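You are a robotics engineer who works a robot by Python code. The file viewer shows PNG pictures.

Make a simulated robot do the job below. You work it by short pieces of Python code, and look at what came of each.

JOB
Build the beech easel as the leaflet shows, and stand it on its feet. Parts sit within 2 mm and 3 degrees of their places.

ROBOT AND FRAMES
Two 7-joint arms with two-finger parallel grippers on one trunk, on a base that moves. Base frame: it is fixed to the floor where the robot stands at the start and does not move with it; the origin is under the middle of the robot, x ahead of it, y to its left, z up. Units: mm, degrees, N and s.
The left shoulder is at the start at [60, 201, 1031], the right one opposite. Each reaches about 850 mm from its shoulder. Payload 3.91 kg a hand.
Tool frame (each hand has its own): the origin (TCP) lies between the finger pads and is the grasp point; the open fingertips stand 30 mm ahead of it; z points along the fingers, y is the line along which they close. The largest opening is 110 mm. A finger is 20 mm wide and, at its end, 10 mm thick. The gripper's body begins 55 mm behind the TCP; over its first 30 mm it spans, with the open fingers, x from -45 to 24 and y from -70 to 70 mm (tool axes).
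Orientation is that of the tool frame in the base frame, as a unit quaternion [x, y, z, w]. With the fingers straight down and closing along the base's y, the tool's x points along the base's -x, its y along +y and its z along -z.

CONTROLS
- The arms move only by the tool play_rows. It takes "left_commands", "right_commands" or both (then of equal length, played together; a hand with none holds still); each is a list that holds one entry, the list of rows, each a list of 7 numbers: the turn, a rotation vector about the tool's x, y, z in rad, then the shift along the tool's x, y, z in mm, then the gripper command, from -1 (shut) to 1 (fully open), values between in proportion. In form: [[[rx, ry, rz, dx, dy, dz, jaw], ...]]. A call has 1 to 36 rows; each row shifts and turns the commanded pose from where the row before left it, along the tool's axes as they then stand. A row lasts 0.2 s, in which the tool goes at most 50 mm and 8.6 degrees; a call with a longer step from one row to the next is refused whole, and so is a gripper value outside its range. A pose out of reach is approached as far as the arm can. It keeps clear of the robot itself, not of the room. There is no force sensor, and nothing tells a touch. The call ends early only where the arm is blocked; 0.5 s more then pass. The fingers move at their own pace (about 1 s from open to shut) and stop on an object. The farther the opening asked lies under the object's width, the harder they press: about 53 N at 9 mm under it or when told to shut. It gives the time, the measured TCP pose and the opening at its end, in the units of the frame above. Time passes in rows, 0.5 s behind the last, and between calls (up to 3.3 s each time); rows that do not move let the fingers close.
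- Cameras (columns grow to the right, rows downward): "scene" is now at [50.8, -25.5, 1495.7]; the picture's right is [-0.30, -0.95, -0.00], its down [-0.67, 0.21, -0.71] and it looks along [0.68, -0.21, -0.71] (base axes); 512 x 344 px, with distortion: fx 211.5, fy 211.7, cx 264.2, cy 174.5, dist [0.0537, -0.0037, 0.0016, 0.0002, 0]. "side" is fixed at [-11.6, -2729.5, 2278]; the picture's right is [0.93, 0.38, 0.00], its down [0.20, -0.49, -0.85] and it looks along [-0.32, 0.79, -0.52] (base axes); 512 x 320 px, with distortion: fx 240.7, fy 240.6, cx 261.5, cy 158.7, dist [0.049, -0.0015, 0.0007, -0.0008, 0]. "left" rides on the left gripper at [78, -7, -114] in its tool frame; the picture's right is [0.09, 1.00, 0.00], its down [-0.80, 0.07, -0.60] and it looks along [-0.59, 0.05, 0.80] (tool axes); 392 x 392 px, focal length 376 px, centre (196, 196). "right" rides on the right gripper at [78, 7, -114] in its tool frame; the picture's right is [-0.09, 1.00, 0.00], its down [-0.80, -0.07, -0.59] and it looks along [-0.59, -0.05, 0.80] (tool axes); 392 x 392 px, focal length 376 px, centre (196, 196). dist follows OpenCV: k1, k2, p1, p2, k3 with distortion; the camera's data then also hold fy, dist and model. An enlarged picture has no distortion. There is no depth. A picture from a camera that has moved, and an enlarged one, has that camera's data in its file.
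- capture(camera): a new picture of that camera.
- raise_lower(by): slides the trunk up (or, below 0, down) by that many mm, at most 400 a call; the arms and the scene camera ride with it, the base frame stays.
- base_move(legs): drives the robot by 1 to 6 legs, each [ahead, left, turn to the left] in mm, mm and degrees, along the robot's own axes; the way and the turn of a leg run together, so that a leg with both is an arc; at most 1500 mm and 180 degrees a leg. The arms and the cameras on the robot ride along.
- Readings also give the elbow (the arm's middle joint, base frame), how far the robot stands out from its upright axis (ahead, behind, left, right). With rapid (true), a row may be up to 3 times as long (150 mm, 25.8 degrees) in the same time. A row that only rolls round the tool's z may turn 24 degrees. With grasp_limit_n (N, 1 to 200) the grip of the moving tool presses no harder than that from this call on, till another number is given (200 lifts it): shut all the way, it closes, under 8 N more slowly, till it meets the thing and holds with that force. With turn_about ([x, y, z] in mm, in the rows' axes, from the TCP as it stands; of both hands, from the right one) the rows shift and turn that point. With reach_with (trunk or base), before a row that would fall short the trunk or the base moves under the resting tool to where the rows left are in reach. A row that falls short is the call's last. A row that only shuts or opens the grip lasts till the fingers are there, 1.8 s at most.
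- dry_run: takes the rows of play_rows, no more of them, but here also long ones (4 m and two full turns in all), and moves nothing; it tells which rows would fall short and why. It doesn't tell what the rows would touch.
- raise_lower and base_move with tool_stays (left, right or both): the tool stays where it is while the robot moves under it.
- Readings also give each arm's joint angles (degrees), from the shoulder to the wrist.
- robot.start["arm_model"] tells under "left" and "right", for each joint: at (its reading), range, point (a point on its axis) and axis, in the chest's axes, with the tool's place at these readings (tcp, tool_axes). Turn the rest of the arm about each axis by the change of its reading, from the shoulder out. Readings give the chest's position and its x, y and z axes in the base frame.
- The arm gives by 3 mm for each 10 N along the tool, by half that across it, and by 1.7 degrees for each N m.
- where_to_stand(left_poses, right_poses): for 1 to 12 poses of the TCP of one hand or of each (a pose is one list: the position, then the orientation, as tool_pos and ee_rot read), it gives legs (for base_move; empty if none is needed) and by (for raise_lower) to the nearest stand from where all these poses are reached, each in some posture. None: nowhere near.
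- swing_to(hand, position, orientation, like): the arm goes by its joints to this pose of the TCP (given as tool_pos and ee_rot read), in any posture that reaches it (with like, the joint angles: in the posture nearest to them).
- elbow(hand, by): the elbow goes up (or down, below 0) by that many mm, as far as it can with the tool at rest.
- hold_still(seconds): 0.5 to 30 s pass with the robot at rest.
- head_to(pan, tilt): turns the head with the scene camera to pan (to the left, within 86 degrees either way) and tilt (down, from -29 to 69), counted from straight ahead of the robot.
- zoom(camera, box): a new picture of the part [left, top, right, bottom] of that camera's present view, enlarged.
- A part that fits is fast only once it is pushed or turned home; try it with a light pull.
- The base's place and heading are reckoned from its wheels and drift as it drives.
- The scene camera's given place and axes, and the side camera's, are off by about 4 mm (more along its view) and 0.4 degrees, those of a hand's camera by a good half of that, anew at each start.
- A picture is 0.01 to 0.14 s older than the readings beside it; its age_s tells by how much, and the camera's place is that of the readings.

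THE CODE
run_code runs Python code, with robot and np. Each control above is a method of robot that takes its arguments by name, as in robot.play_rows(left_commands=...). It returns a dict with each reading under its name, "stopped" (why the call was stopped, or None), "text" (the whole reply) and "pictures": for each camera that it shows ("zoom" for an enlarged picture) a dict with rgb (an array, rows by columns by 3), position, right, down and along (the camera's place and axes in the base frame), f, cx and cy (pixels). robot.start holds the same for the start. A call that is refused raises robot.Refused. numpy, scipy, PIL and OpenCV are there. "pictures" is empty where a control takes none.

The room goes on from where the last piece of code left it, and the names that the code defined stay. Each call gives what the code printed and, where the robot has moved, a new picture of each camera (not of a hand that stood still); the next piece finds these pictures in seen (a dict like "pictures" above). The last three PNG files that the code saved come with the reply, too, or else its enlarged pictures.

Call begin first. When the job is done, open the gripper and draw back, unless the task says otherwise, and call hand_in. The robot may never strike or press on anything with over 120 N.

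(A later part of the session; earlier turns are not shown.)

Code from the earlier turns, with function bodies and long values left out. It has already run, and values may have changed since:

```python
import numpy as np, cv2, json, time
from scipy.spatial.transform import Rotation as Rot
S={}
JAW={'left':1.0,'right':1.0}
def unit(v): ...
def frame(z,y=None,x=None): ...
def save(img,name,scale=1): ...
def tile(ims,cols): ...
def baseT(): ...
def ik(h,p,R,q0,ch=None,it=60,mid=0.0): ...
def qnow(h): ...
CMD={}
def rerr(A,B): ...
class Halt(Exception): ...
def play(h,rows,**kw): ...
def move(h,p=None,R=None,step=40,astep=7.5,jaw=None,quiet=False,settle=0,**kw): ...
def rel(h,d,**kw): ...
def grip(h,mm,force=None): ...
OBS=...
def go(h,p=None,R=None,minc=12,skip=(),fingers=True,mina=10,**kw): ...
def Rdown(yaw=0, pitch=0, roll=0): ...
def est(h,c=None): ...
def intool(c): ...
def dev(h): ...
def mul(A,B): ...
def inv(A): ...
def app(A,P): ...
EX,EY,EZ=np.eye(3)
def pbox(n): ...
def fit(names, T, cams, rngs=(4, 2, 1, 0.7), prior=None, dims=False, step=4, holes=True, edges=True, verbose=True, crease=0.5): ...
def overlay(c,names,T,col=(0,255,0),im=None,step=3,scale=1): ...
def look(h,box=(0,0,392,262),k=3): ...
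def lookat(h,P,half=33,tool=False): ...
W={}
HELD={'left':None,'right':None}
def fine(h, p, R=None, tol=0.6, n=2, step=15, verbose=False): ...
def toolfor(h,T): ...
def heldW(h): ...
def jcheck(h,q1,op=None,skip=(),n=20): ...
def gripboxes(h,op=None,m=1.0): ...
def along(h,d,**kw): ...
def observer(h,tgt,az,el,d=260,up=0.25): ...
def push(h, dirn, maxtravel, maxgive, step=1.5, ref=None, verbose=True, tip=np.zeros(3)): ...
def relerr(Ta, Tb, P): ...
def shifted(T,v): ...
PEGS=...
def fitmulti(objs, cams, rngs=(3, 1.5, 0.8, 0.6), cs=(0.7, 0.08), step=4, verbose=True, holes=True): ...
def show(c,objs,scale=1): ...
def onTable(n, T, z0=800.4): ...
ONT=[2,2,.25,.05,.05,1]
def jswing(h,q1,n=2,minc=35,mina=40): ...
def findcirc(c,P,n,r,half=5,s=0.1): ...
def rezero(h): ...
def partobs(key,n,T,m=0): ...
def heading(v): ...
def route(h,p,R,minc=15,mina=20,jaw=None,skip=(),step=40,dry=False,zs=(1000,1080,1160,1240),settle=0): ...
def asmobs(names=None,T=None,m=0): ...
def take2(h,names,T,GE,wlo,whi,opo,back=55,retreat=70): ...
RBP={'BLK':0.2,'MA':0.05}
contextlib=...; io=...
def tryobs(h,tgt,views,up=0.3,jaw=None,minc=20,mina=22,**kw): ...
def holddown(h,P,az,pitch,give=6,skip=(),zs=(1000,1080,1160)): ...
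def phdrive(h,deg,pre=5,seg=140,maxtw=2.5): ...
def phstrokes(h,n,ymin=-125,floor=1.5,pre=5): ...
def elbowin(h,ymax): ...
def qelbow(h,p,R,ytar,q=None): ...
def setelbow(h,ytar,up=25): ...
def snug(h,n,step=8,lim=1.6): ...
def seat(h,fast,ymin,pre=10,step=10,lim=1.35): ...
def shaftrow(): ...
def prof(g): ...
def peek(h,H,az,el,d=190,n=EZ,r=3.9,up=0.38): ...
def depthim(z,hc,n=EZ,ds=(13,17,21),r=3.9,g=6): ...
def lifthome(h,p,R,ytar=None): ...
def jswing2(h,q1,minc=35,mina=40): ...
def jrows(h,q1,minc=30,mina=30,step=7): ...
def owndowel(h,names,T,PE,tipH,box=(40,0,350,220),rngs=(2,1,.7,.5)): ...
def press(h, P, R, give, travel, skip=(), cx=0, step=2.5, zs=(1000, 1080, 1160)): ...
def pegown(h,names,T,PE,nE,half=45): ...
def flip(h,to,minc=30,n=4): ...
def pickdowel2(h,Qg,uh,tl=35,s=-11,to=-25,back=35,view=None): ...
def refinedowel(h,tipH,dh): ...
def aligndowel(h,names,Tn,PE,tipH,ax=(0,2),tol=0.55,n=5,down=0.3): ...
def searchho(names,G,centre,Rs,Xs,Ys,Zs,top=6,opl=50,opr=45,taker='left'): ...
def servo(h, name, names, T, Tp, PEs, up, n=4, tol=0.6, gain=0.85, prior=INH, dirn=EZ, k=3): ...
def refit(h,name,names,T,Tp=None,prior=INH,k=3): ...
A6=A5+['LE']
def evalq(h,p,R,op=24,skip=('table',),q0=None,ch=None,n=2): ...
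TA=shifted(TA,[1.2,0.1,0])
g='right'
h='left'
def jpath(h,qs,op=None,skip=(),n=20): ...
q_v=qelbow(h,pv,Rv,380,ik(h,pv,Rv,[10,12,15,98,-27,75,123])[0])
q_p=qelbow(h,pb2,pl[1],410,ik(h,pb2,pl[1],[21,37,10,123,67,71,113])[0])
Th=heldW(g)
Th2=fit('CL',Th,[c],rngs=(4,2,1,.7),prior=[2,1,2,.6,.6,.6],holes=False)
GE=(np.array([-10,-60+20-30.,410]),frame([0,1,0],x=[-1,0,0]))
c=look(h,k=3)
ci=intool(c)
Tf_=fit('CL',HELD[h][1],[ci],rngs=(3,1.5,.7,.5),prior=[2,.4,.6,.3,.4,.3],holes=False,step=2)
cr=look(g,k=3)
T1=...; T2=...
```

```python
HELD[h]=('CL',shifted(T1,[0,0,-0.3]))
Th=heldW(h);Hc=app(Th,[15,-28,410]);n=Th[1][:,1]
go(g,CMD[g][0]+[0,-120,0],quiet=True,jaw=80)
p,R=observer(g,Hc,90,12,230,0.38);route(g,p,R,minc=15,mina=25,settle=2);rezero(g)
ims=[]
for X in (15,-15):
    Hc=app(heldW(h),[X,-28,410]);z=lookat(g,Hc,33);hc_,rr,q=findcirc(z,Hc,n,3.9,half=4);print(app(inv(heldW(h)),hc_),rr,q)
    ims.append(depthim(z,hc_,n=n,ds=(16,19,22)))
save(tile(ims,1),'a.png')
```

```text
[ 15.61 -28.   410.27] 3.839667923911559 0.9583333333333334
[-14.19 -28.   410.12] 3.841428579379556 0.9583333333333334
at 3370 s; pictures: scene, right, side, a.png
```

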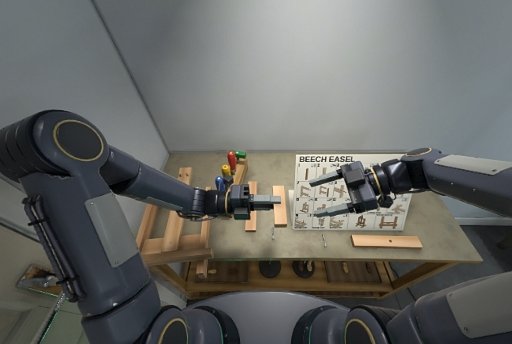

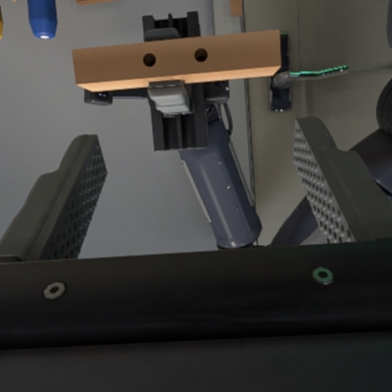

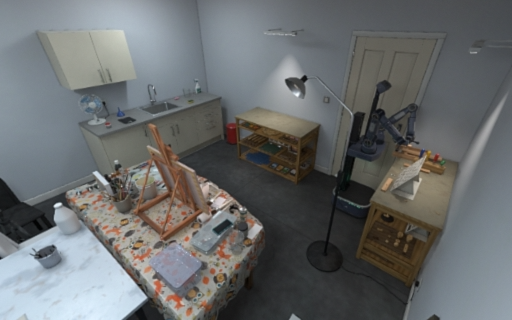

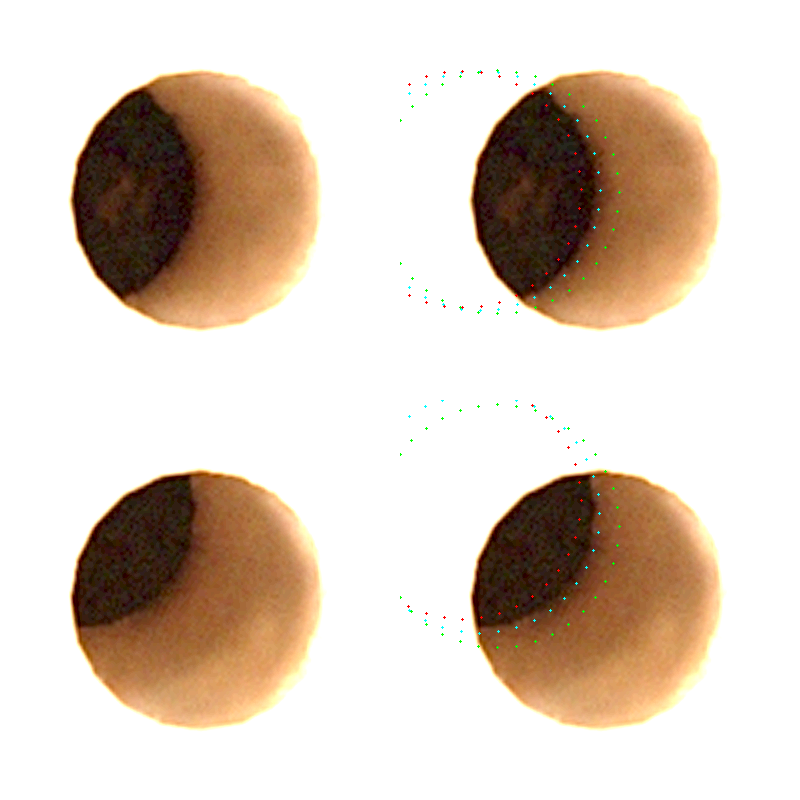

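```python
SYM=(np.array([0,0,820.]),np.diag([-1.,1,-1]));HELD[h]=('CL',mul(HELD[h][1],SYM))
grip(g,0);along(h,-90,quiet=True)
jpath(h,[q_v]);jswing(h,q_v,n=3,minc=25,mina=25)
p,R=toolfor(h,TA);print(p,heading(-R[:,0]))
pv_=p-TA[1][:,2]*48+[0,0,60]
print(route(h,pv_,R,dry=True,minc=15))
route(h,pv_,R,minc=15,settle=2);rezero(h);print(qnow(h),baseT()[1]+S['stands out'][2])
c=look(h,box=(0,0,392,262),k=3);c['occ']+=[(heldW(h),*pbox('CL'))]
(Tm,),cs=fitmulti([(A6,TA,ONT)],[c],holes=False);save(show(cs[0],[(A6,Tm)],0.7),'a.png');print(relerr(Tm,TA,[0,-28,410]))
```

```text
right opening 0.0
  leg to [ -5.  11.  -6.  98. -20.  72. 116.] clear 64 tools:66 arm 157 elbow [ 304.  379. 1431.]
jswing (64.42857498126538, 'tools:66') arm 153 zmin 1064
swing left err [ 0.31 -0.32 -0.28] [-0.05  0.1   0.11] J [  6.4  27.   -5.5 114.4  39.2  77.6 112.9] elbow [ 392.81  386.89 1396.6 ]
swing left err [0.31 0.27 0.36] [ 0.04 -0.07 -0.15] J [  0.4  18.6  -5.9 106.3   9.5  74.9 114.3] elbow [ 348.51  381.91 1415.6 ]
swing left err [ 0.25 -0.32  0.27] [-0.2   0.26 -0.08] J [ -6.8  10.6  -7.9  98.1 -19.4  72.2 115.3] elbow [ 302.03  374.66 1431.  ]
[827.53 410.19 898.64] 95.27460018676057
([(array([779.7 , 406.15, 958.64]), array([[ 0.09, -1.  ,  0.  ],
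       [-1.  , -0.09,  0.01],
       [-0.01, -0.  , -1.  ]]))], array([  8.52,  51.09,  -6.39,  62.21, -16.91,  63.16,  90.3 ]))
[  9.   50.2  -5.6  63.3 -17.9  62.8  90.8] 454.7287170335044
  obj ['UL', 'LR', 'TR', 'UR', 'MA', 'LE'] d [-0.49  0.06 -0.11 -0.01  0.02  0.05] n 316 med 0.05 inl 0.99
  cams [[0.06, -0.01, 0.87, 0.03, -0.03, -0.0]]
(array([-0.51,  0.21, -0.18]), array([-0.01,  0.02,  0.05]))
at 3379 s; pictures: scene, right, left, side, a.png
```

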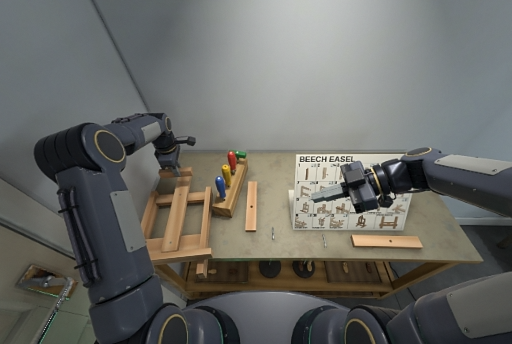

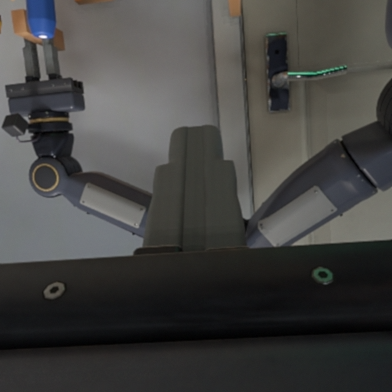

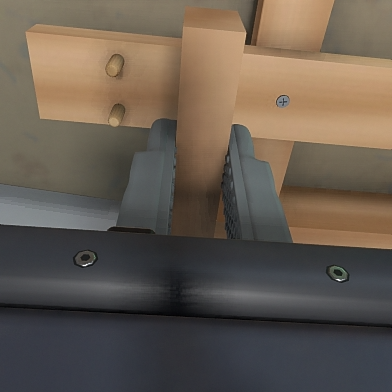

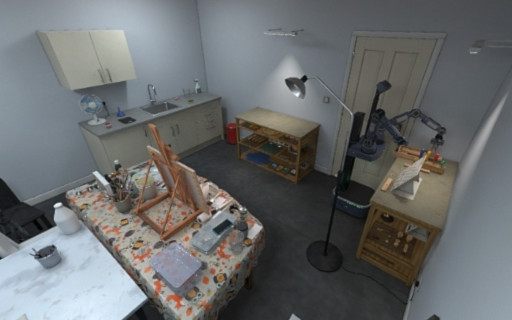

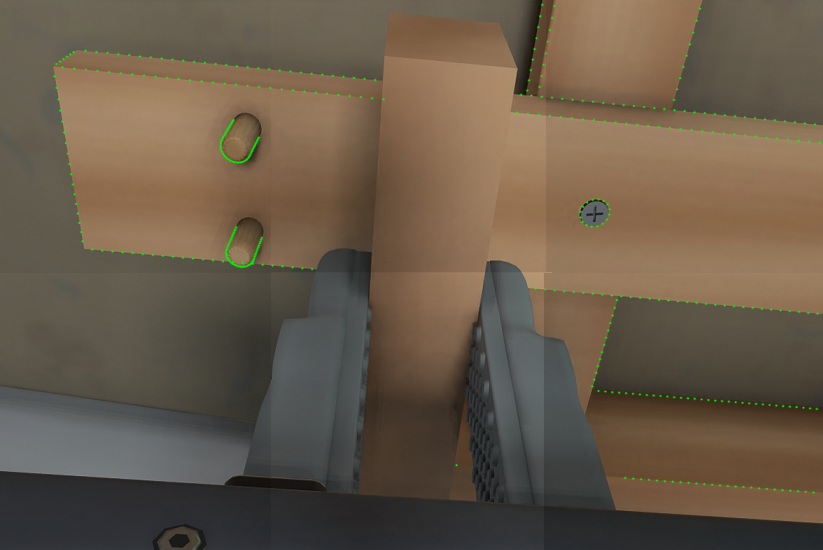

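```python
TA=onTable(A6,Tm);W['A']=TA;asmobs(A6,TA)
holddown('right',app(TA,[110,-28,115]),90,25,give=9,skip=('a_UR',))
def ownservo(h,name,names,T,PEs,up,dirn=EZ,n=4,tol=0.45,prior=ONT,gain=0.85):
    # camera of the holding hand sees the fixed thing; the held part's pose in the hand is trusted
    for i in range(n):
        c=look(h,k=3);c['occ']+=[(mul(c['tool'],HELD[h][1]),pbox(name)[0]-1.5,pbox(name)[1]+1.5)]
        with contextlib.redirect_stdout(io.StringIO()): (Tm,),cs=fitmulti([(names,T,prior)],[c],holes=False)
        Tp=mul(cs[0]['tool'],HELD[h][1]);Tg=shifted(Tm,dirn*up)
        E=np.array([relerr(Tp,Tg,P)[0] for P in PEs]);a=rerr(Tp[1],Tg[1]);print('  err',(E@Tm[1]).ravel(),'ang',a@Tm[1])
        lat=E-np.outer(E@dirn,dirn)
        if np.abs(lat).max()<tol and abs((E@dirn).mean())<1.2 and np.abs(a).max()<0.4: break
        ce=app(Tp,np.mean(PEs,0));Rr=Rot.from_rotvec(np.radians(-a*gain)).as_matrix();p,R=CMD[h]
        move(h,ce+Rr@(p-ce)-E.mean(0)*gain,Rr@R,step=4,quiet=True,settle=2)
    return Tm,Tp,cs[0]
rezero(h);p,R=toolfor(h,shifted(TA,[0,0,18+8]))
go(h,p+[0,0,20],R,quiet=True,minc=5,step=15);fine(h,p,R)
Tm,Tp,c=ownservo(h,'CL',A6,TA,[[-15,-28,410],[15,-28,410]],21.5)
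save(show(c,[(A6,Tm),('CL',Tp)],0.7),'a.png')
```

```text
touch at 0.7095741460025238
right cmd [542.1  282.94 878.75] err [-1.89 -2.32  7.18] ang [-0.11  0.03  0.13] open 0.0
(array([-1.89, -2.32,  7.18]), array([-0.11,  0.03,  0.13]))
  err [-0.02 -7.4   0.27 -0.02 -7.28  0.29] ang [ 0.12 -0.04  0.22]
  err [ 0.35 -0.2   0.52  0.35 -0.37  0.53] ang [-0.01 -0.02 -0.33]
  err [ 0.16 -1.04  0.21  0.16 -0.97  0.22] ang [ 0.03 -0.03  0.15]
at 3392 s; pictures: scene, right, left, side, a.png
```

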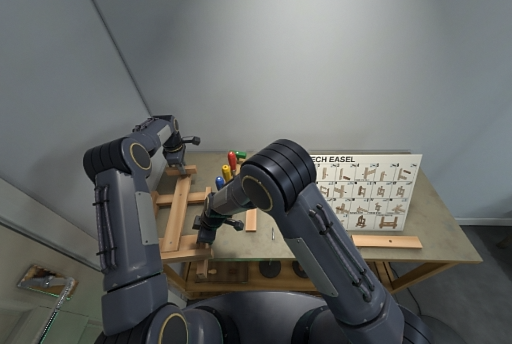

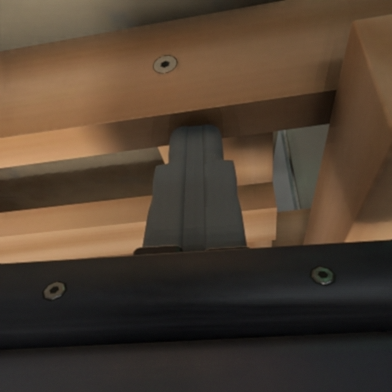

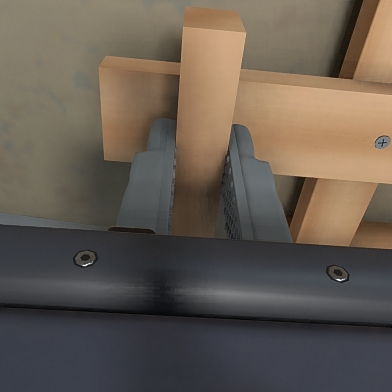

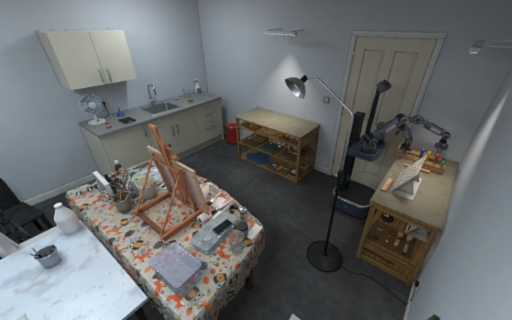

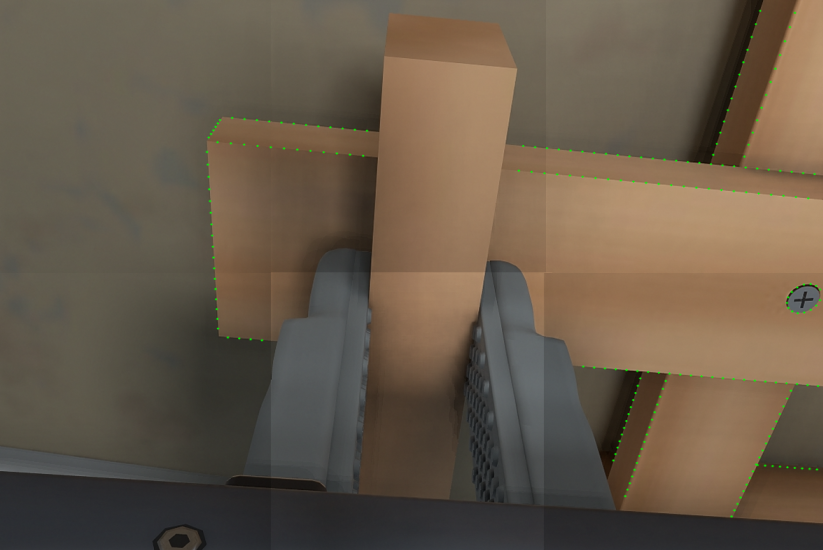

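```python
tipC=app(HELD[h][1],[0,-28,410]);rezero(h)
a,g_=push(h,[0,0,-1],22,15,step=1.5,tip=tipC)
print(app(est(h),tipC)-app(Tm,[0,-28,410]),dev(h),dev('right'))
c=look(h,k=2);save(c['rgb'],'a.png')
```

```text
cmd/went/give/side/ang: 1.5 1.9 -0.4 1.3 0.3 | 3.0 3.5 -0.5 0.2 0.2 | 4.5 5.0 -0.5 0.5 0.3 | 6.0 6.6 -0.6 1.2 0.2 | 7.5 7.0 0.5 0.2 0.5 | 9.0 7.4 1.6 0.5 0.5 | 10.5 7.5 3.0 0.8 0.5 | 12.0 8.1 3.9 0.1 0.5 | 13.5 7.8 5.7 1.3 0.5 | 15.0 8.1 6.9 1.6 0.6 | 16.5 8.0 8.5 2.2 0.6 | 18.0 8.4 9.6 1.2 0.5 | 19.5 9.1 10.4 1.8 0.5 | 21.0 10.1 10.9 1.2 0.5 | 22.5 9.7 12.8 1.3 0.5 | 24.0 10.1 13.9 1.6 0.5 | 25.5 10.4 15.1 1.7 0.5
[ 1.4   0.13 10.24] (array([ 1.75,  0.27, 15.16]), array([ 0.4 , -0.03, -0.33])) (array([-0.84, -2.53,  8.25]), array([-0.06, -0.29,  0.07]))
at 3402 s; pictures: scene, left, side, a.png
```

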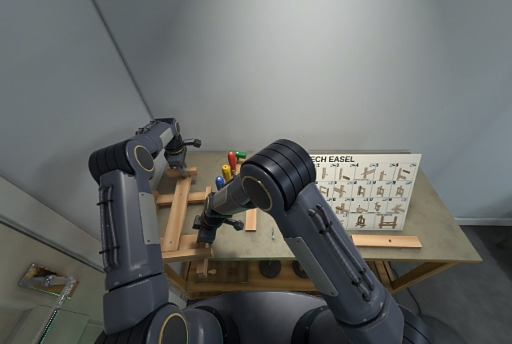

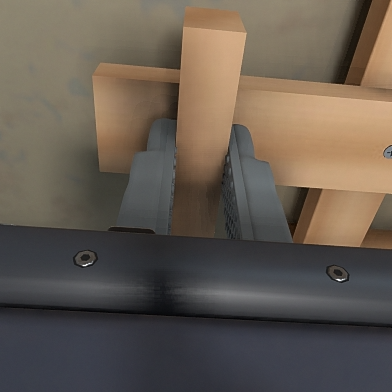

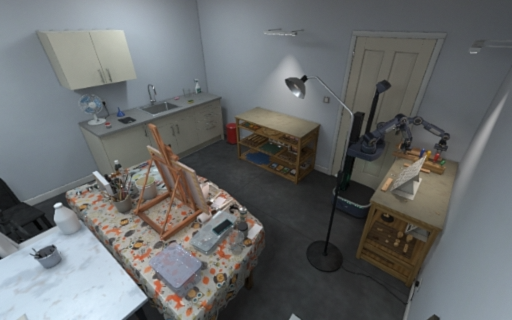

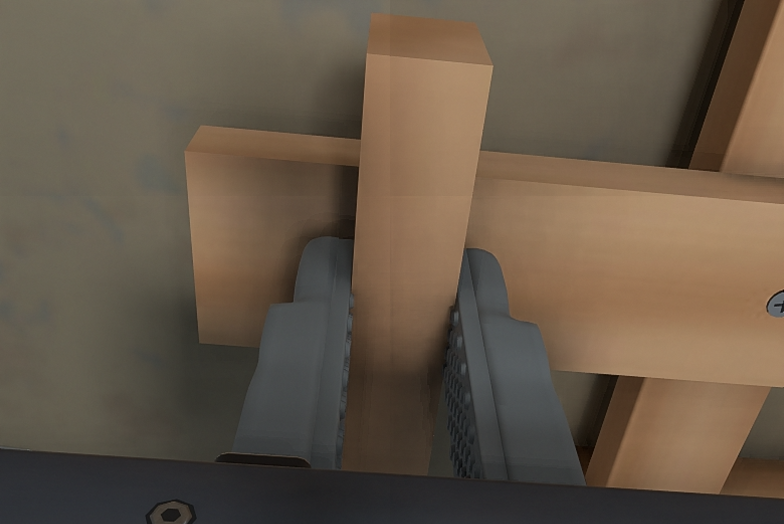

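```python
p0,R0=CMD[h];ce=app(CMD[h],tipC);ax=Tm[1][:,2];base=app(Tm,[0,-28,410])
def rock(h,ce,p0,R0,ax,a,dz=0):
    Rr=Rot.from_rotvec(ax*np.radians(a)).as_matrix();move(h,ce+Rr@(p0-ce)+[0,0,dz],Rr@R0,quiet=True,settle=1,astep=2)
with contextlib.redirect_stdout(io.StringIO()) as buf:
    out=[]
    for a in (1.5,-1.5,2,-2,0):
        rock(h,ce,p0,R0,ax,a);out.append((a,(app(est(h),tipC)-base).round(1),dev(h)[0][2].round(1),dev(h)[1].round(1)))
for o in out: print(o)
c=look(h,k=2);save(c['rgb'],'a.png')
```

```text
(1.5, array([ 1.4, -0.2,  9.7]), np.float64(14.8), array([-0.6, -0.1, -0.2]))
(-1.5, array([ 1.8, -0.5,  9.8]), np.float64(14.6), array([ 1.1, -0.1, -0.4]))
(2, array([ 1.1, -0.5,  9.4]), np.float64(14.5), array([-0.6, -0.3, -0.1]))
(-2, array([ 1.6, -0.5,  9. ]), np.float64(13.8), array([ 1.1, -0.1, -0.3]))
(0, array([ 0.8, -0.2,  8.1]), np.float64(13.2), array([-0.5, -0.2, -0.2]))
at 3405 s; pictures: scene, side, a.png
```

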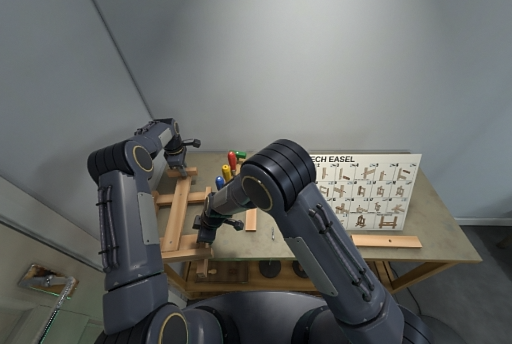

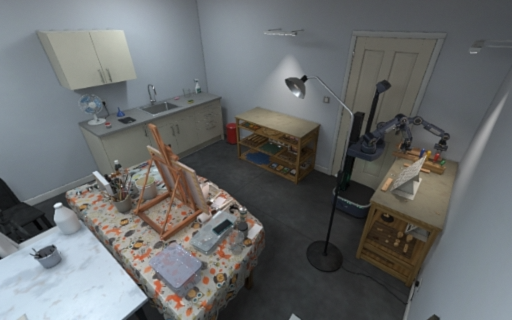

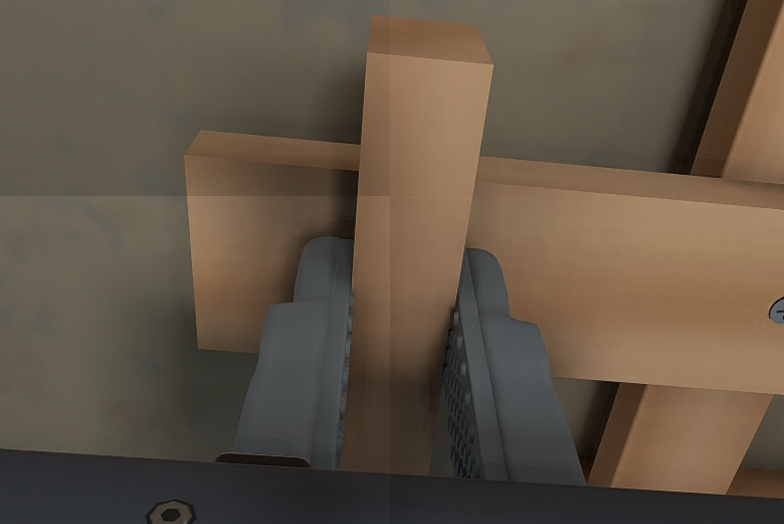

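```python
def rockin(h,tip,base,ax,dirn,n,amp=2.2,give=15.5,stop=0.0):
    dirn=unit(dirn);p0,R0=CMD[h];ce=app(CMD[h],tip);adv=0;out=[]
    with contextlib.redirect_stdout(io.StringIO()):
        for i in range(n+1):
            a=0 if i==n else amp*(1 if i%2==0 else -1);gv=-dev(h)[0]@dirn;adv+=np.clip(give-gv,-1,1.5)*0.8
            Rr=Rot.from_rotvec(ax*np.radians(a)).as_matrix();move(h,ce+Rr@(p0-ce)+dirn*adv,Rr@R0,quiet=True,settle=1,astep=2.5)
            gap=-(app(est(h),tip)-base)@dirn;out.append('%.1f/%.1f/%.1f'%(gap,-dev(h)[0]@dirn,dev(h)[1]@ax))
            if gap<stop and i<n:
                move(h,p0+dirn*adv,R0,quiet=True,settle=1,astep=2.5);break
    print('gap/give/ang',' '.join(out))
rockin(h,tipC,base,ax,[0,0,-1],14)
c=look(h,k=2);save(c['rgb'],'a.png');print(dev('right'),S['left_opening'])
```

```text
gap/give/ang 7.9/14.2/-0.7 7.1/14.1/1.2 7.7/16.1/-0.5 5.4/13.1/1.0 4.8/13.9/-0.3 3.5/13.6/1.1 4.0/15.6/-0.6 3.2/14.4/1.3 2.8/15.2/-1.0 1.7/14.0/1.4 1.9/15.8/-1.0 1.6/14.8/1.5 1.4/15.6/-1.2 0.9/14.7/1.4 0.6/15.3/-0.7
(array([-0.23, -2.65,  7.77]), array([ 0.02, -0.35,  0.06])) 19.0
at 3416 s; pictures: scene, left, side, a.png
```

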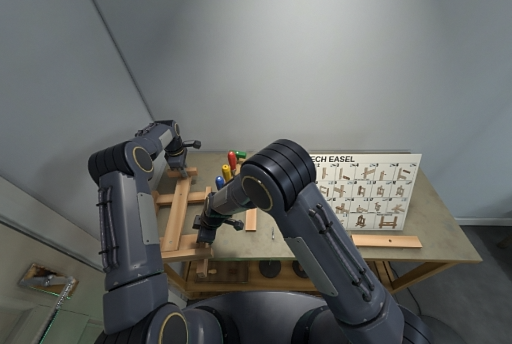

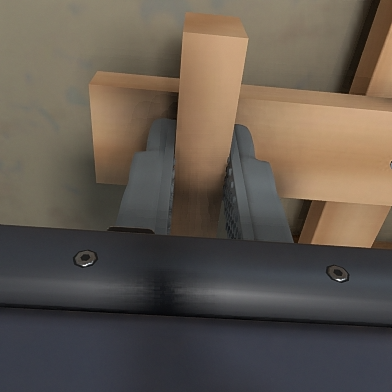

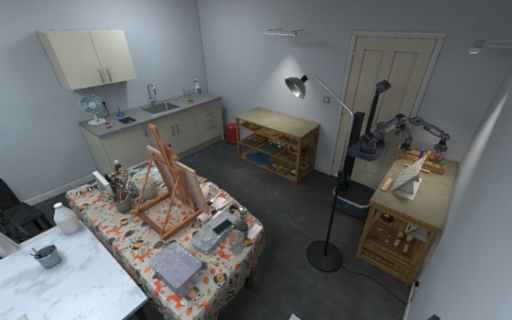

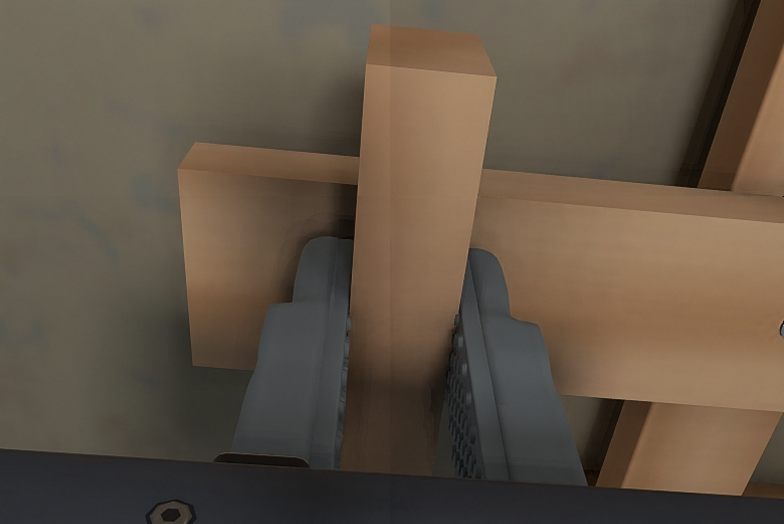

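```python
rel(h,[0,0,dev(h)[0][2]-0.5],step=5,quiet=True,settle=1);print(dev(h))
grip(h,45);HELD[h]=None;rel(h,[0,0,60],step=15,quiet=True,settle=1);rezero(h)
PEGS['MA']=[];OBS.pop('pegs',None);A7=A6+['CL'];asmobs(A7,shifted(TA,[0,0,3]))
tg=app(TA,[0,-30,410])
c=tryobs(h,tg,[(5,28,250),(5,35,250),(15,35,260)],jaw=90,minc=15)
c=look(h,k=3)
(Tm,Tcl),cs=fitmulti([(A6,TA,ONT),('CL',shifted(TA,[0,0,3]),[1,1,4,2,1,.5])],[c],holes=False,rngs=(4,2,1,.6))
print([relerr(Tcl,Tm,[X,-28,410])[0]@Tm[1] for X in (-26,26)],rerr(Tcl[1],Tm[1]))
z=lookat(h,app(Tm,[0,-28,400]),60);save(z['rgb'],'b.png',2);save(show(cs[0],[(A6,Tm),('CL',Tcl)],0.7),'a.png')
```

```text
(array([ 2.18, -1.27,  1.63]), array([-0.67, -0.29, -0.26]))
left opening 45.0
view 5 28 250 [-17.2  48.  -51.  107.7 -55.3 -26.   54.1]
  obj ['UL', 'LR', 'TR', 'UR', 'MA', 'LE'] d [ 0.01 -0.13 -0.05 -0.    0.01 -0.06] n 32 med 0.01 inl 1.00
  obj ['CL'] d [ 1.22 -0.24 -2.81  0.13  0.05 -0.03] n 61 med 0.04 inl 0.97
  cams [[-0.6, 0.13, 0.46, 0.01, -0.01, 0.01]]
[array([-0.03, -0.31,  1.17]), array([-0.03, -0.2 ,  1.2 ])] [0.13 0.04 0.04]
at 3422 s; pictures: scene, left, side, b.png, a.png
```

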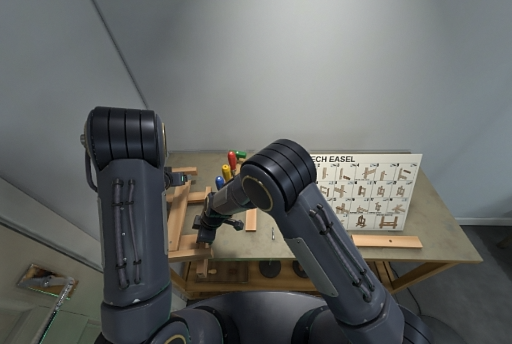

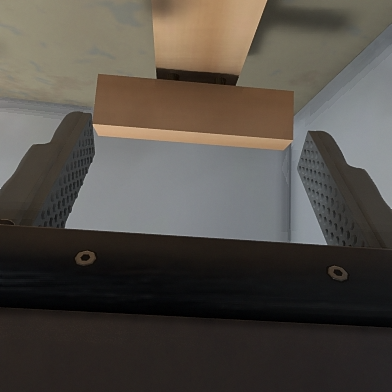

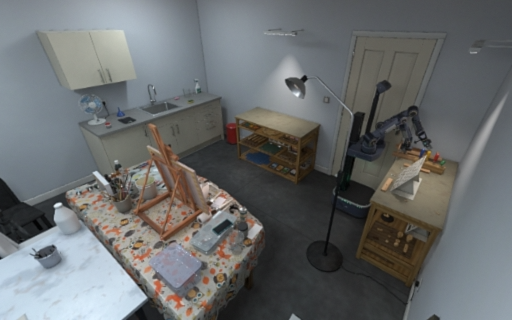

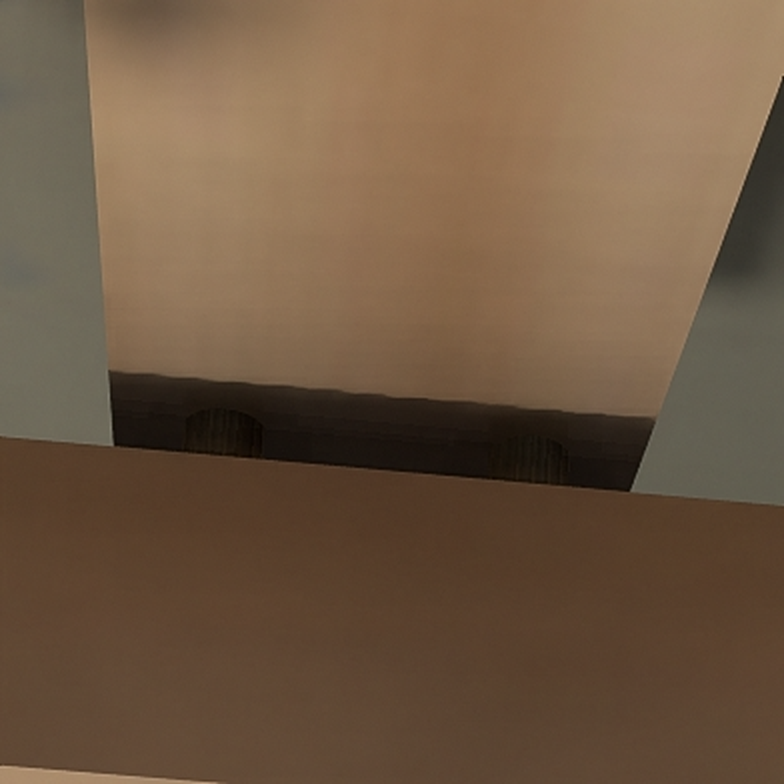

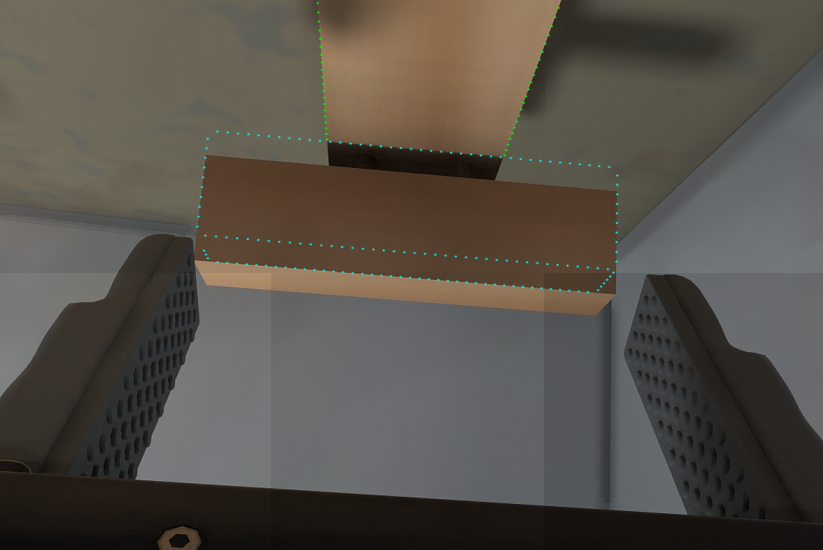

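```python
def clampgap(c,g0):
    with contextlib.redirect_stdout(io.StringIO()): (Tm,Tcl),cs=fitmulti([(A6,TA,[1,1,.25,.05,.05,.3]),('CL',shifted(TA,[0,0,g0]),[.5,.5,4,2,1,.3])],[c],holes=False,rngs=(2.5,1.5,1,.6))
    print('gap',[(relerr(Tcl,Tm,[X,-28,410])[0]@Tm[1]).round(1) for X in (-26,26)],rerr(Tcl[1],Tm[1]));return Tm,Tcl,cs[0]
Tm,Tcl,cc=clampgap(c,8);save(show(cc,[(A6,Tm),('CL',Tcl)],0.7),'a.png')
print(qnow(h));VIEWC=CMD[h]
R=Rdown(5,0);P=app(Tcl,[0,-60,410]);grip(h,0)
try: print(route(h,P+[0,0,80],R,dry=True))
except Halt as e: print(e)
```

```text
gap [array([ 0. , -8. ,  0.6]), array([ 0. , -7.9,  0.6])] [ 0.11 -0.31 -0.02]
[-17.2  48.  -51.  107.7 -55.3 -26.   54.1]
left opening 0.0
([(array([826.82, 419.32, 976.23]), array([[-1.  , -0.09,  0.  ],
       [-0.09,  1.  ,  0.  ],
       [ 0.  ,  0.  , -1.  ]]))], array([  -7.03,   70.54,  -66.49,   41.72, -137.66,  -79.82,  156.23]))
at 3424 s; pictures: scene, left, side, a.png
```

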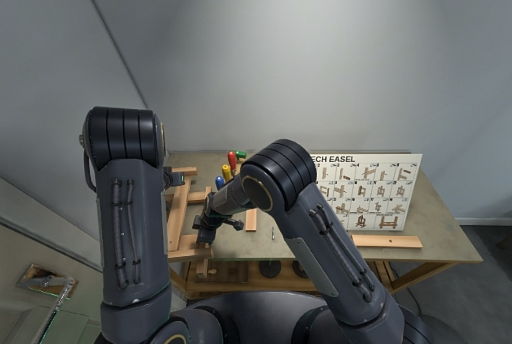

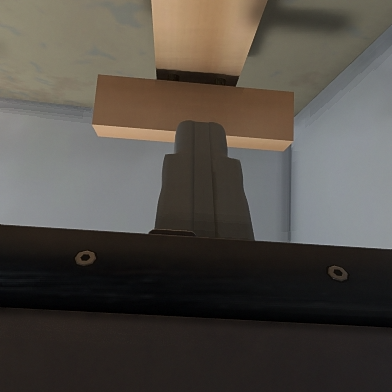

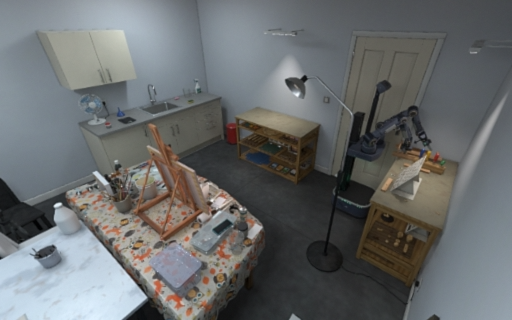

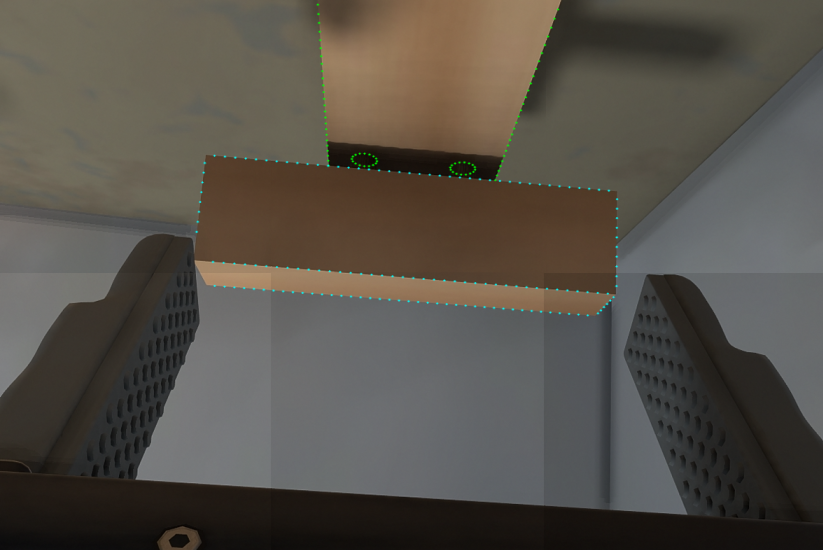

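```python
asmobs(A6,TA);partobs('a_CL','CL',Tcl)
go(h,CMD[h][0]+[0,0,110],quiet=True)
qa=ik(h,P+[0,0,130],R,[10,55,0,55,-20,70,5])[0];qm=qnow(h).copy();jpath(h,[qa]);print(jcheck(h,qa))
jrows(h,qa,minc=25,mina=25);play(h,[[0,0,0,0,0,0,JAW[h]]]*2);rezero(h);print(qnow(h),dev(h),dev('right'))
```

```text
leg to [ 10.  57.   1.  38. -21.  82.  -2.] clear 41 leftwall:f arm 105 elbow [ 520.  380. 1273.]
((41.39590932630199, 'leftwall:f'), 104.5036213288723, np.float64(1026.2314079530154))
jrows (41.302185102750855, 'leftwall:f') 104
[ 11.5  56.5   4.2  38.9 -23.4  81.9  -1.3] [ 519.  385. 1274.]
[ 11.4  56.4   4.2  38.9 -23.4  81.8  -1.3] (array([-0.11,  0.14,  0.2 ]), array([-0.13, -0.2 , -0.11])) (array([-0.29, -2.84,  8.23]), array([-0.1 , -0.04,  0.13]))
at 3431 s; pictures: scene, left, side
```

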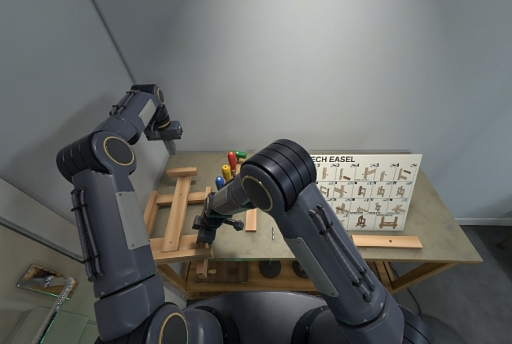

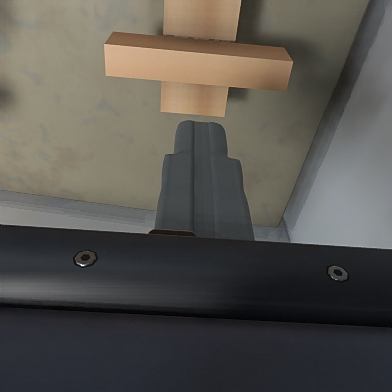

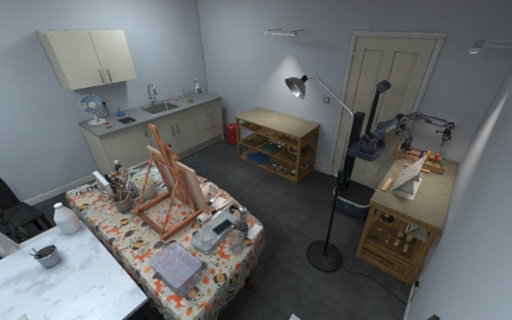

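```python
R=Rdown(heading(TA[1][:,2]),0);tipF=np.array([0,0,30.])
go(h,P+[0,0,30+25],R,jaw=44,quiet=True,minc=8,settle=1);rezero(h);fine(h,P+[0,0,30+4],R);rezero(h)
base=app(Tm,[0,-60,410])
a,g_=push(h,[0,0,-1],12,16,step=2.5,tip=tipF);print('gap',app(est(h),tipF)-base)
rockin(h,tipF,base,Tm[1][:,2],[0,0,-1],6,amp=3.0,give=16.5)
c=look(h,k=2);save(c['rgb'],'a.png');print(dev('right'),S['left_opening'])
```

```text
cmd/went/give/side/ang: 2.5 1.3 1.2 1.1 0.4 | 5.0 4.2 0.8 0.8 0.3 | 7.5 3.8 3.7 2.1 0.3 | 10.0 4.0 6.0 1.9 0.4 | 12.5 3.5 9.0 1.6 0.3 | 15.0 4.0 11.0 0.6 0.2 | 17.5 4.0 13.5 0.6 0.2 | 20.0 3.8 16.2 0.7 0.5
gap [0.64 0.23 7.92]
gap/give/ang 9.3/17.8/-1.1 9.3/17.1/1.5 8.5/15.8/-1.1 8.5/16.3/1.2 8.0/16.0/-1.1 8.4/16.8/1.3 7.0/15.1/0.1
(array([-0.28, -2.09,  8.56]), array([ 0.06, -0.3 ,  0.06])) 43.7
at 3445 s; pictures: scene, left, side, a.png
```

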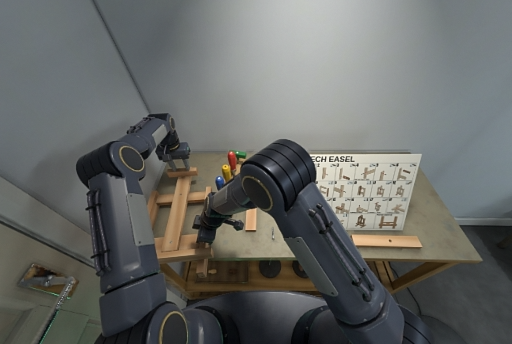

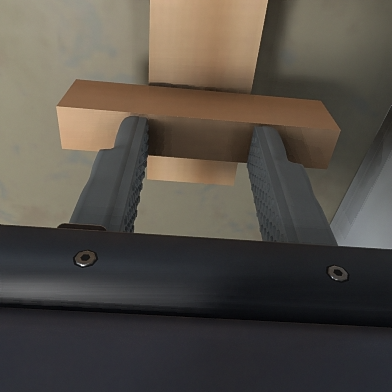

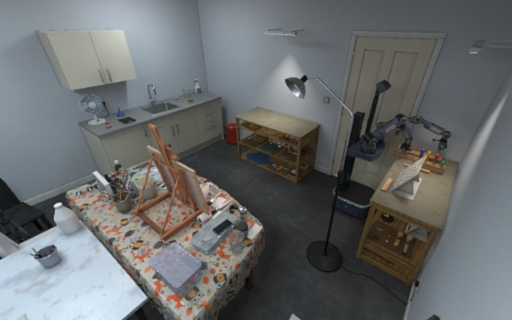

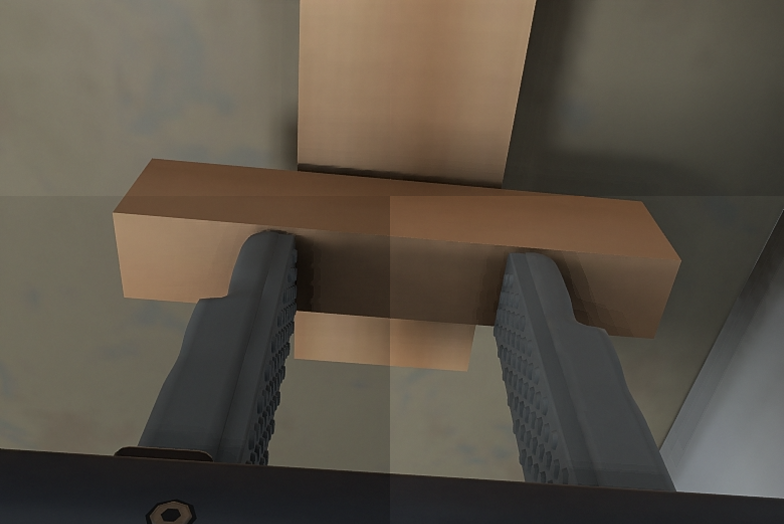

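```python
def gapnow(g0):
    c=look(h,k=3);Tm_,Tc_,cc=clampgap(c,g0);tp=app(cc['tool'],tipF);print('   fingertip gap',(tp-app(Tm_,[0,-60,410]))@EZ);return cc,Tm_,Tc_
cc,Tm_,Tc_=gapnow(7)
rockin(h,tipF,base,Tm[1][:,2],[0,0,-1],10,amp=3.0,give=17.5)
cc,Tm_,Tc_=gapnow(6);save(show(cc,[(A6,Tm_),('CL',Tc_)],0.7),'a.png');print(dev('right'))
```

```text
gap [array([-0. , -6.8,  0.3]), array([-0. , -6.6,  0.4])] [0.18 0.07 0.12]
   fingertip gap 7.572904254180116
gap/give/ang 7.2/16.5/-1.3 7.5/17.7/1.4 7.6/17.6/-1.4 7.3/17.2/1.6 7.8/17.9/-1.2 7.8/17.5/1.8 7.2/17.0/-1.3 6.5/16.7/1.4 7.1/17.9/-1.4 7.0/17.5/1.4 6.0/16.5/0.1
gap [array([-0. , -5.6,  0.3]), array([-0. , -5.5,  0.4])] [0.11 0.09 0.1 ]
   fingertip gap 6.4777259751271
(array([ 0.08, -2.58,  8.22]), array([ 0.04, -0.27,  0.05]))
at 3455 s; pictures: scene, side, a.png
```

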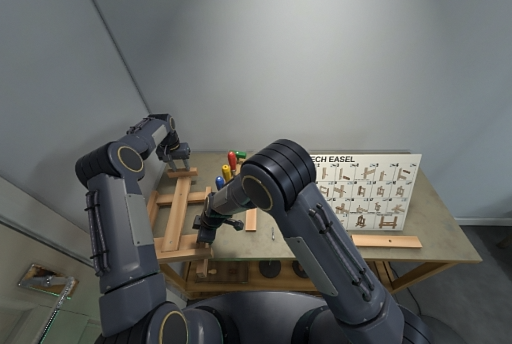

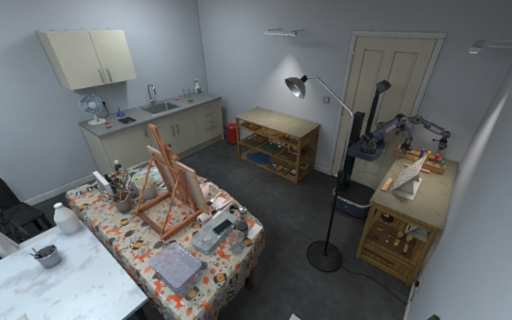

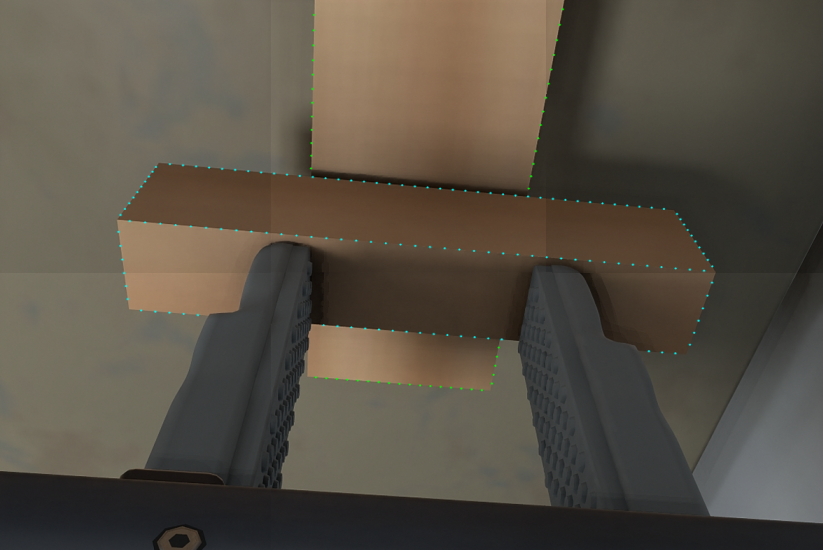

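```python
rel(h,[0,0,dev(h)[0][2]+3],step=7,quiet=True,settle=1);grip(h,76);rezero(h)
a,g_=push(h,[0,0,-1],12,16.5,step=3,tip=tipF,verbose=False);print(a,g_)
cc,Tm_,Tc_=gapnow(5.5)
rockin(h,tipF,base,Tm[1][:,2],[0,0,-1],8,amp=3.6,give=17.3)
cc,Tm_,Tc_=gapnow(5);save(show(cc,[(A6,Tm_),('CL',Tc_)],0.7),'a.png');print(dev('right'))
```

```text
left opening 75.9
4.552045139596089 19.44795486040391
gap [array([-0. , -5.7,  0.2]), array([-0. , -5.5,  0.4])] [0.21 0.11 0.13]
   fingertip gap 6.51422365588644
gap/give/ang 6.5/19.1/-2.6 6.2/18.0/2.1 6.3/17.5/-1.8 6.9/18.0/2.1 6.0/16.5/-2.0 5.8/17.0/2.2 5.1/16.5/-1.9 5.6/17.6/2.2 4.6/16.3/0.1
gap [array([-0.1, -4.3,  0.3]), array([-0.1, -4.1,  0.4])] [0.18 0.03 0.11]
   fingertip gap 5.18051793537893
(array([-0.7 , -2.27,  8.75]), array([ 0.16, -0.42,  0.06]))
at 3469 s; pictures: scene, left, side, a.png
```

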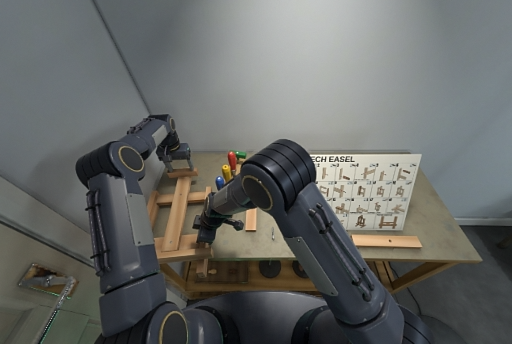

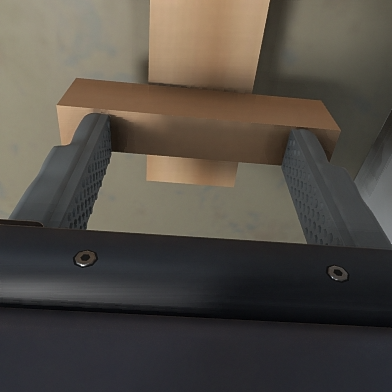

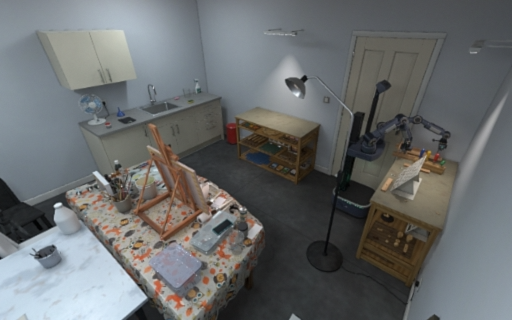

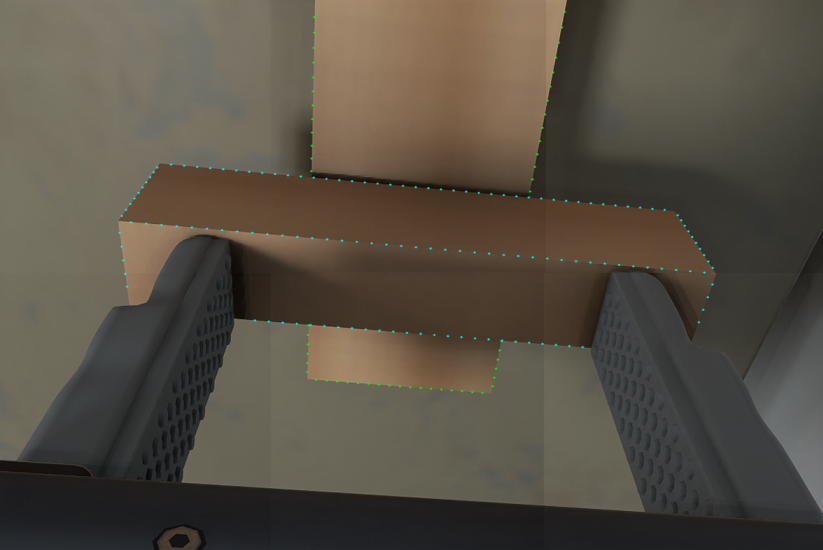

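```python
g0=4.2
for k in range(2):
    rockin(h,tipF,base,Tm[1][:,2],[0,0,-1],12,amp=3.6,give=17.3,stop=-2)
    cc,Tm_,Tc_=gapnow(max(0.5,g0-1.5));g0=-(relerr(Tc_,Tm_,[0,-28,410])[0]@Tm_[1])[1]
save(show(cc,[(A6,Tm_),('CL',Tc_)],0.7),'a.png');print(dev('right'),dev(h),relerr(Tm_,TA,[0,-28,410]))
```

```text
gap/give/ang 5.0/17.6/-2.0 5.0/17.4/2.2 5.1/17.5/-2.1 5.3/17.5/2.2 4.9/16.9/-2.0 4.2/16.6/2.6 5.1/18.0/-1.9 4.1/16.4/2.2 4.1/17.2/-2.1 3.1/16.3/2.2 4.8/18.8/-1.9 3.5/16.6/2.3 2.7/16.4/0.1
gap [array([-0. , -2.6,  0.4]), array([-0. , -2.3,  0.5])] [0.25 0.04 0.1 ]
   fingertip gap 3.400244018401736
gap/give/ang 2.6/17.0/-2.4 3.6/18.2/2.3 4.3/18.2/-1.8 3.3/16.5/2.2 2.9/16.7/-2.3 3.2/17.5/2.2 4.0/18.2/-2.0 2.9/16.4/2.3 2.6/16.8/-2.3 3.0/17.6/2.1 2.8/17.1/-2.1 3.3/17.8/2.2 2.3/16.4/-0.0
gap [array([-0. , -1.4,  0.2]), array([-0. , -1.2,  0.3])] [0.15 0.03 0.12]
   fingertip gap 2.3065057759038154
(array([-0.92, -2.86,  8.56]), array([ 0.14, -0.25,  0.05])) (array([ 2.72,  1.33, 16.39]), array([ 0.03, -0.85,  0.23])) (array([ 0.15, -0.21, -0.03]), array([-0.  ,  0.  , -0.18]))
at 3493 s; pictures: scene, left, side, a.png
```

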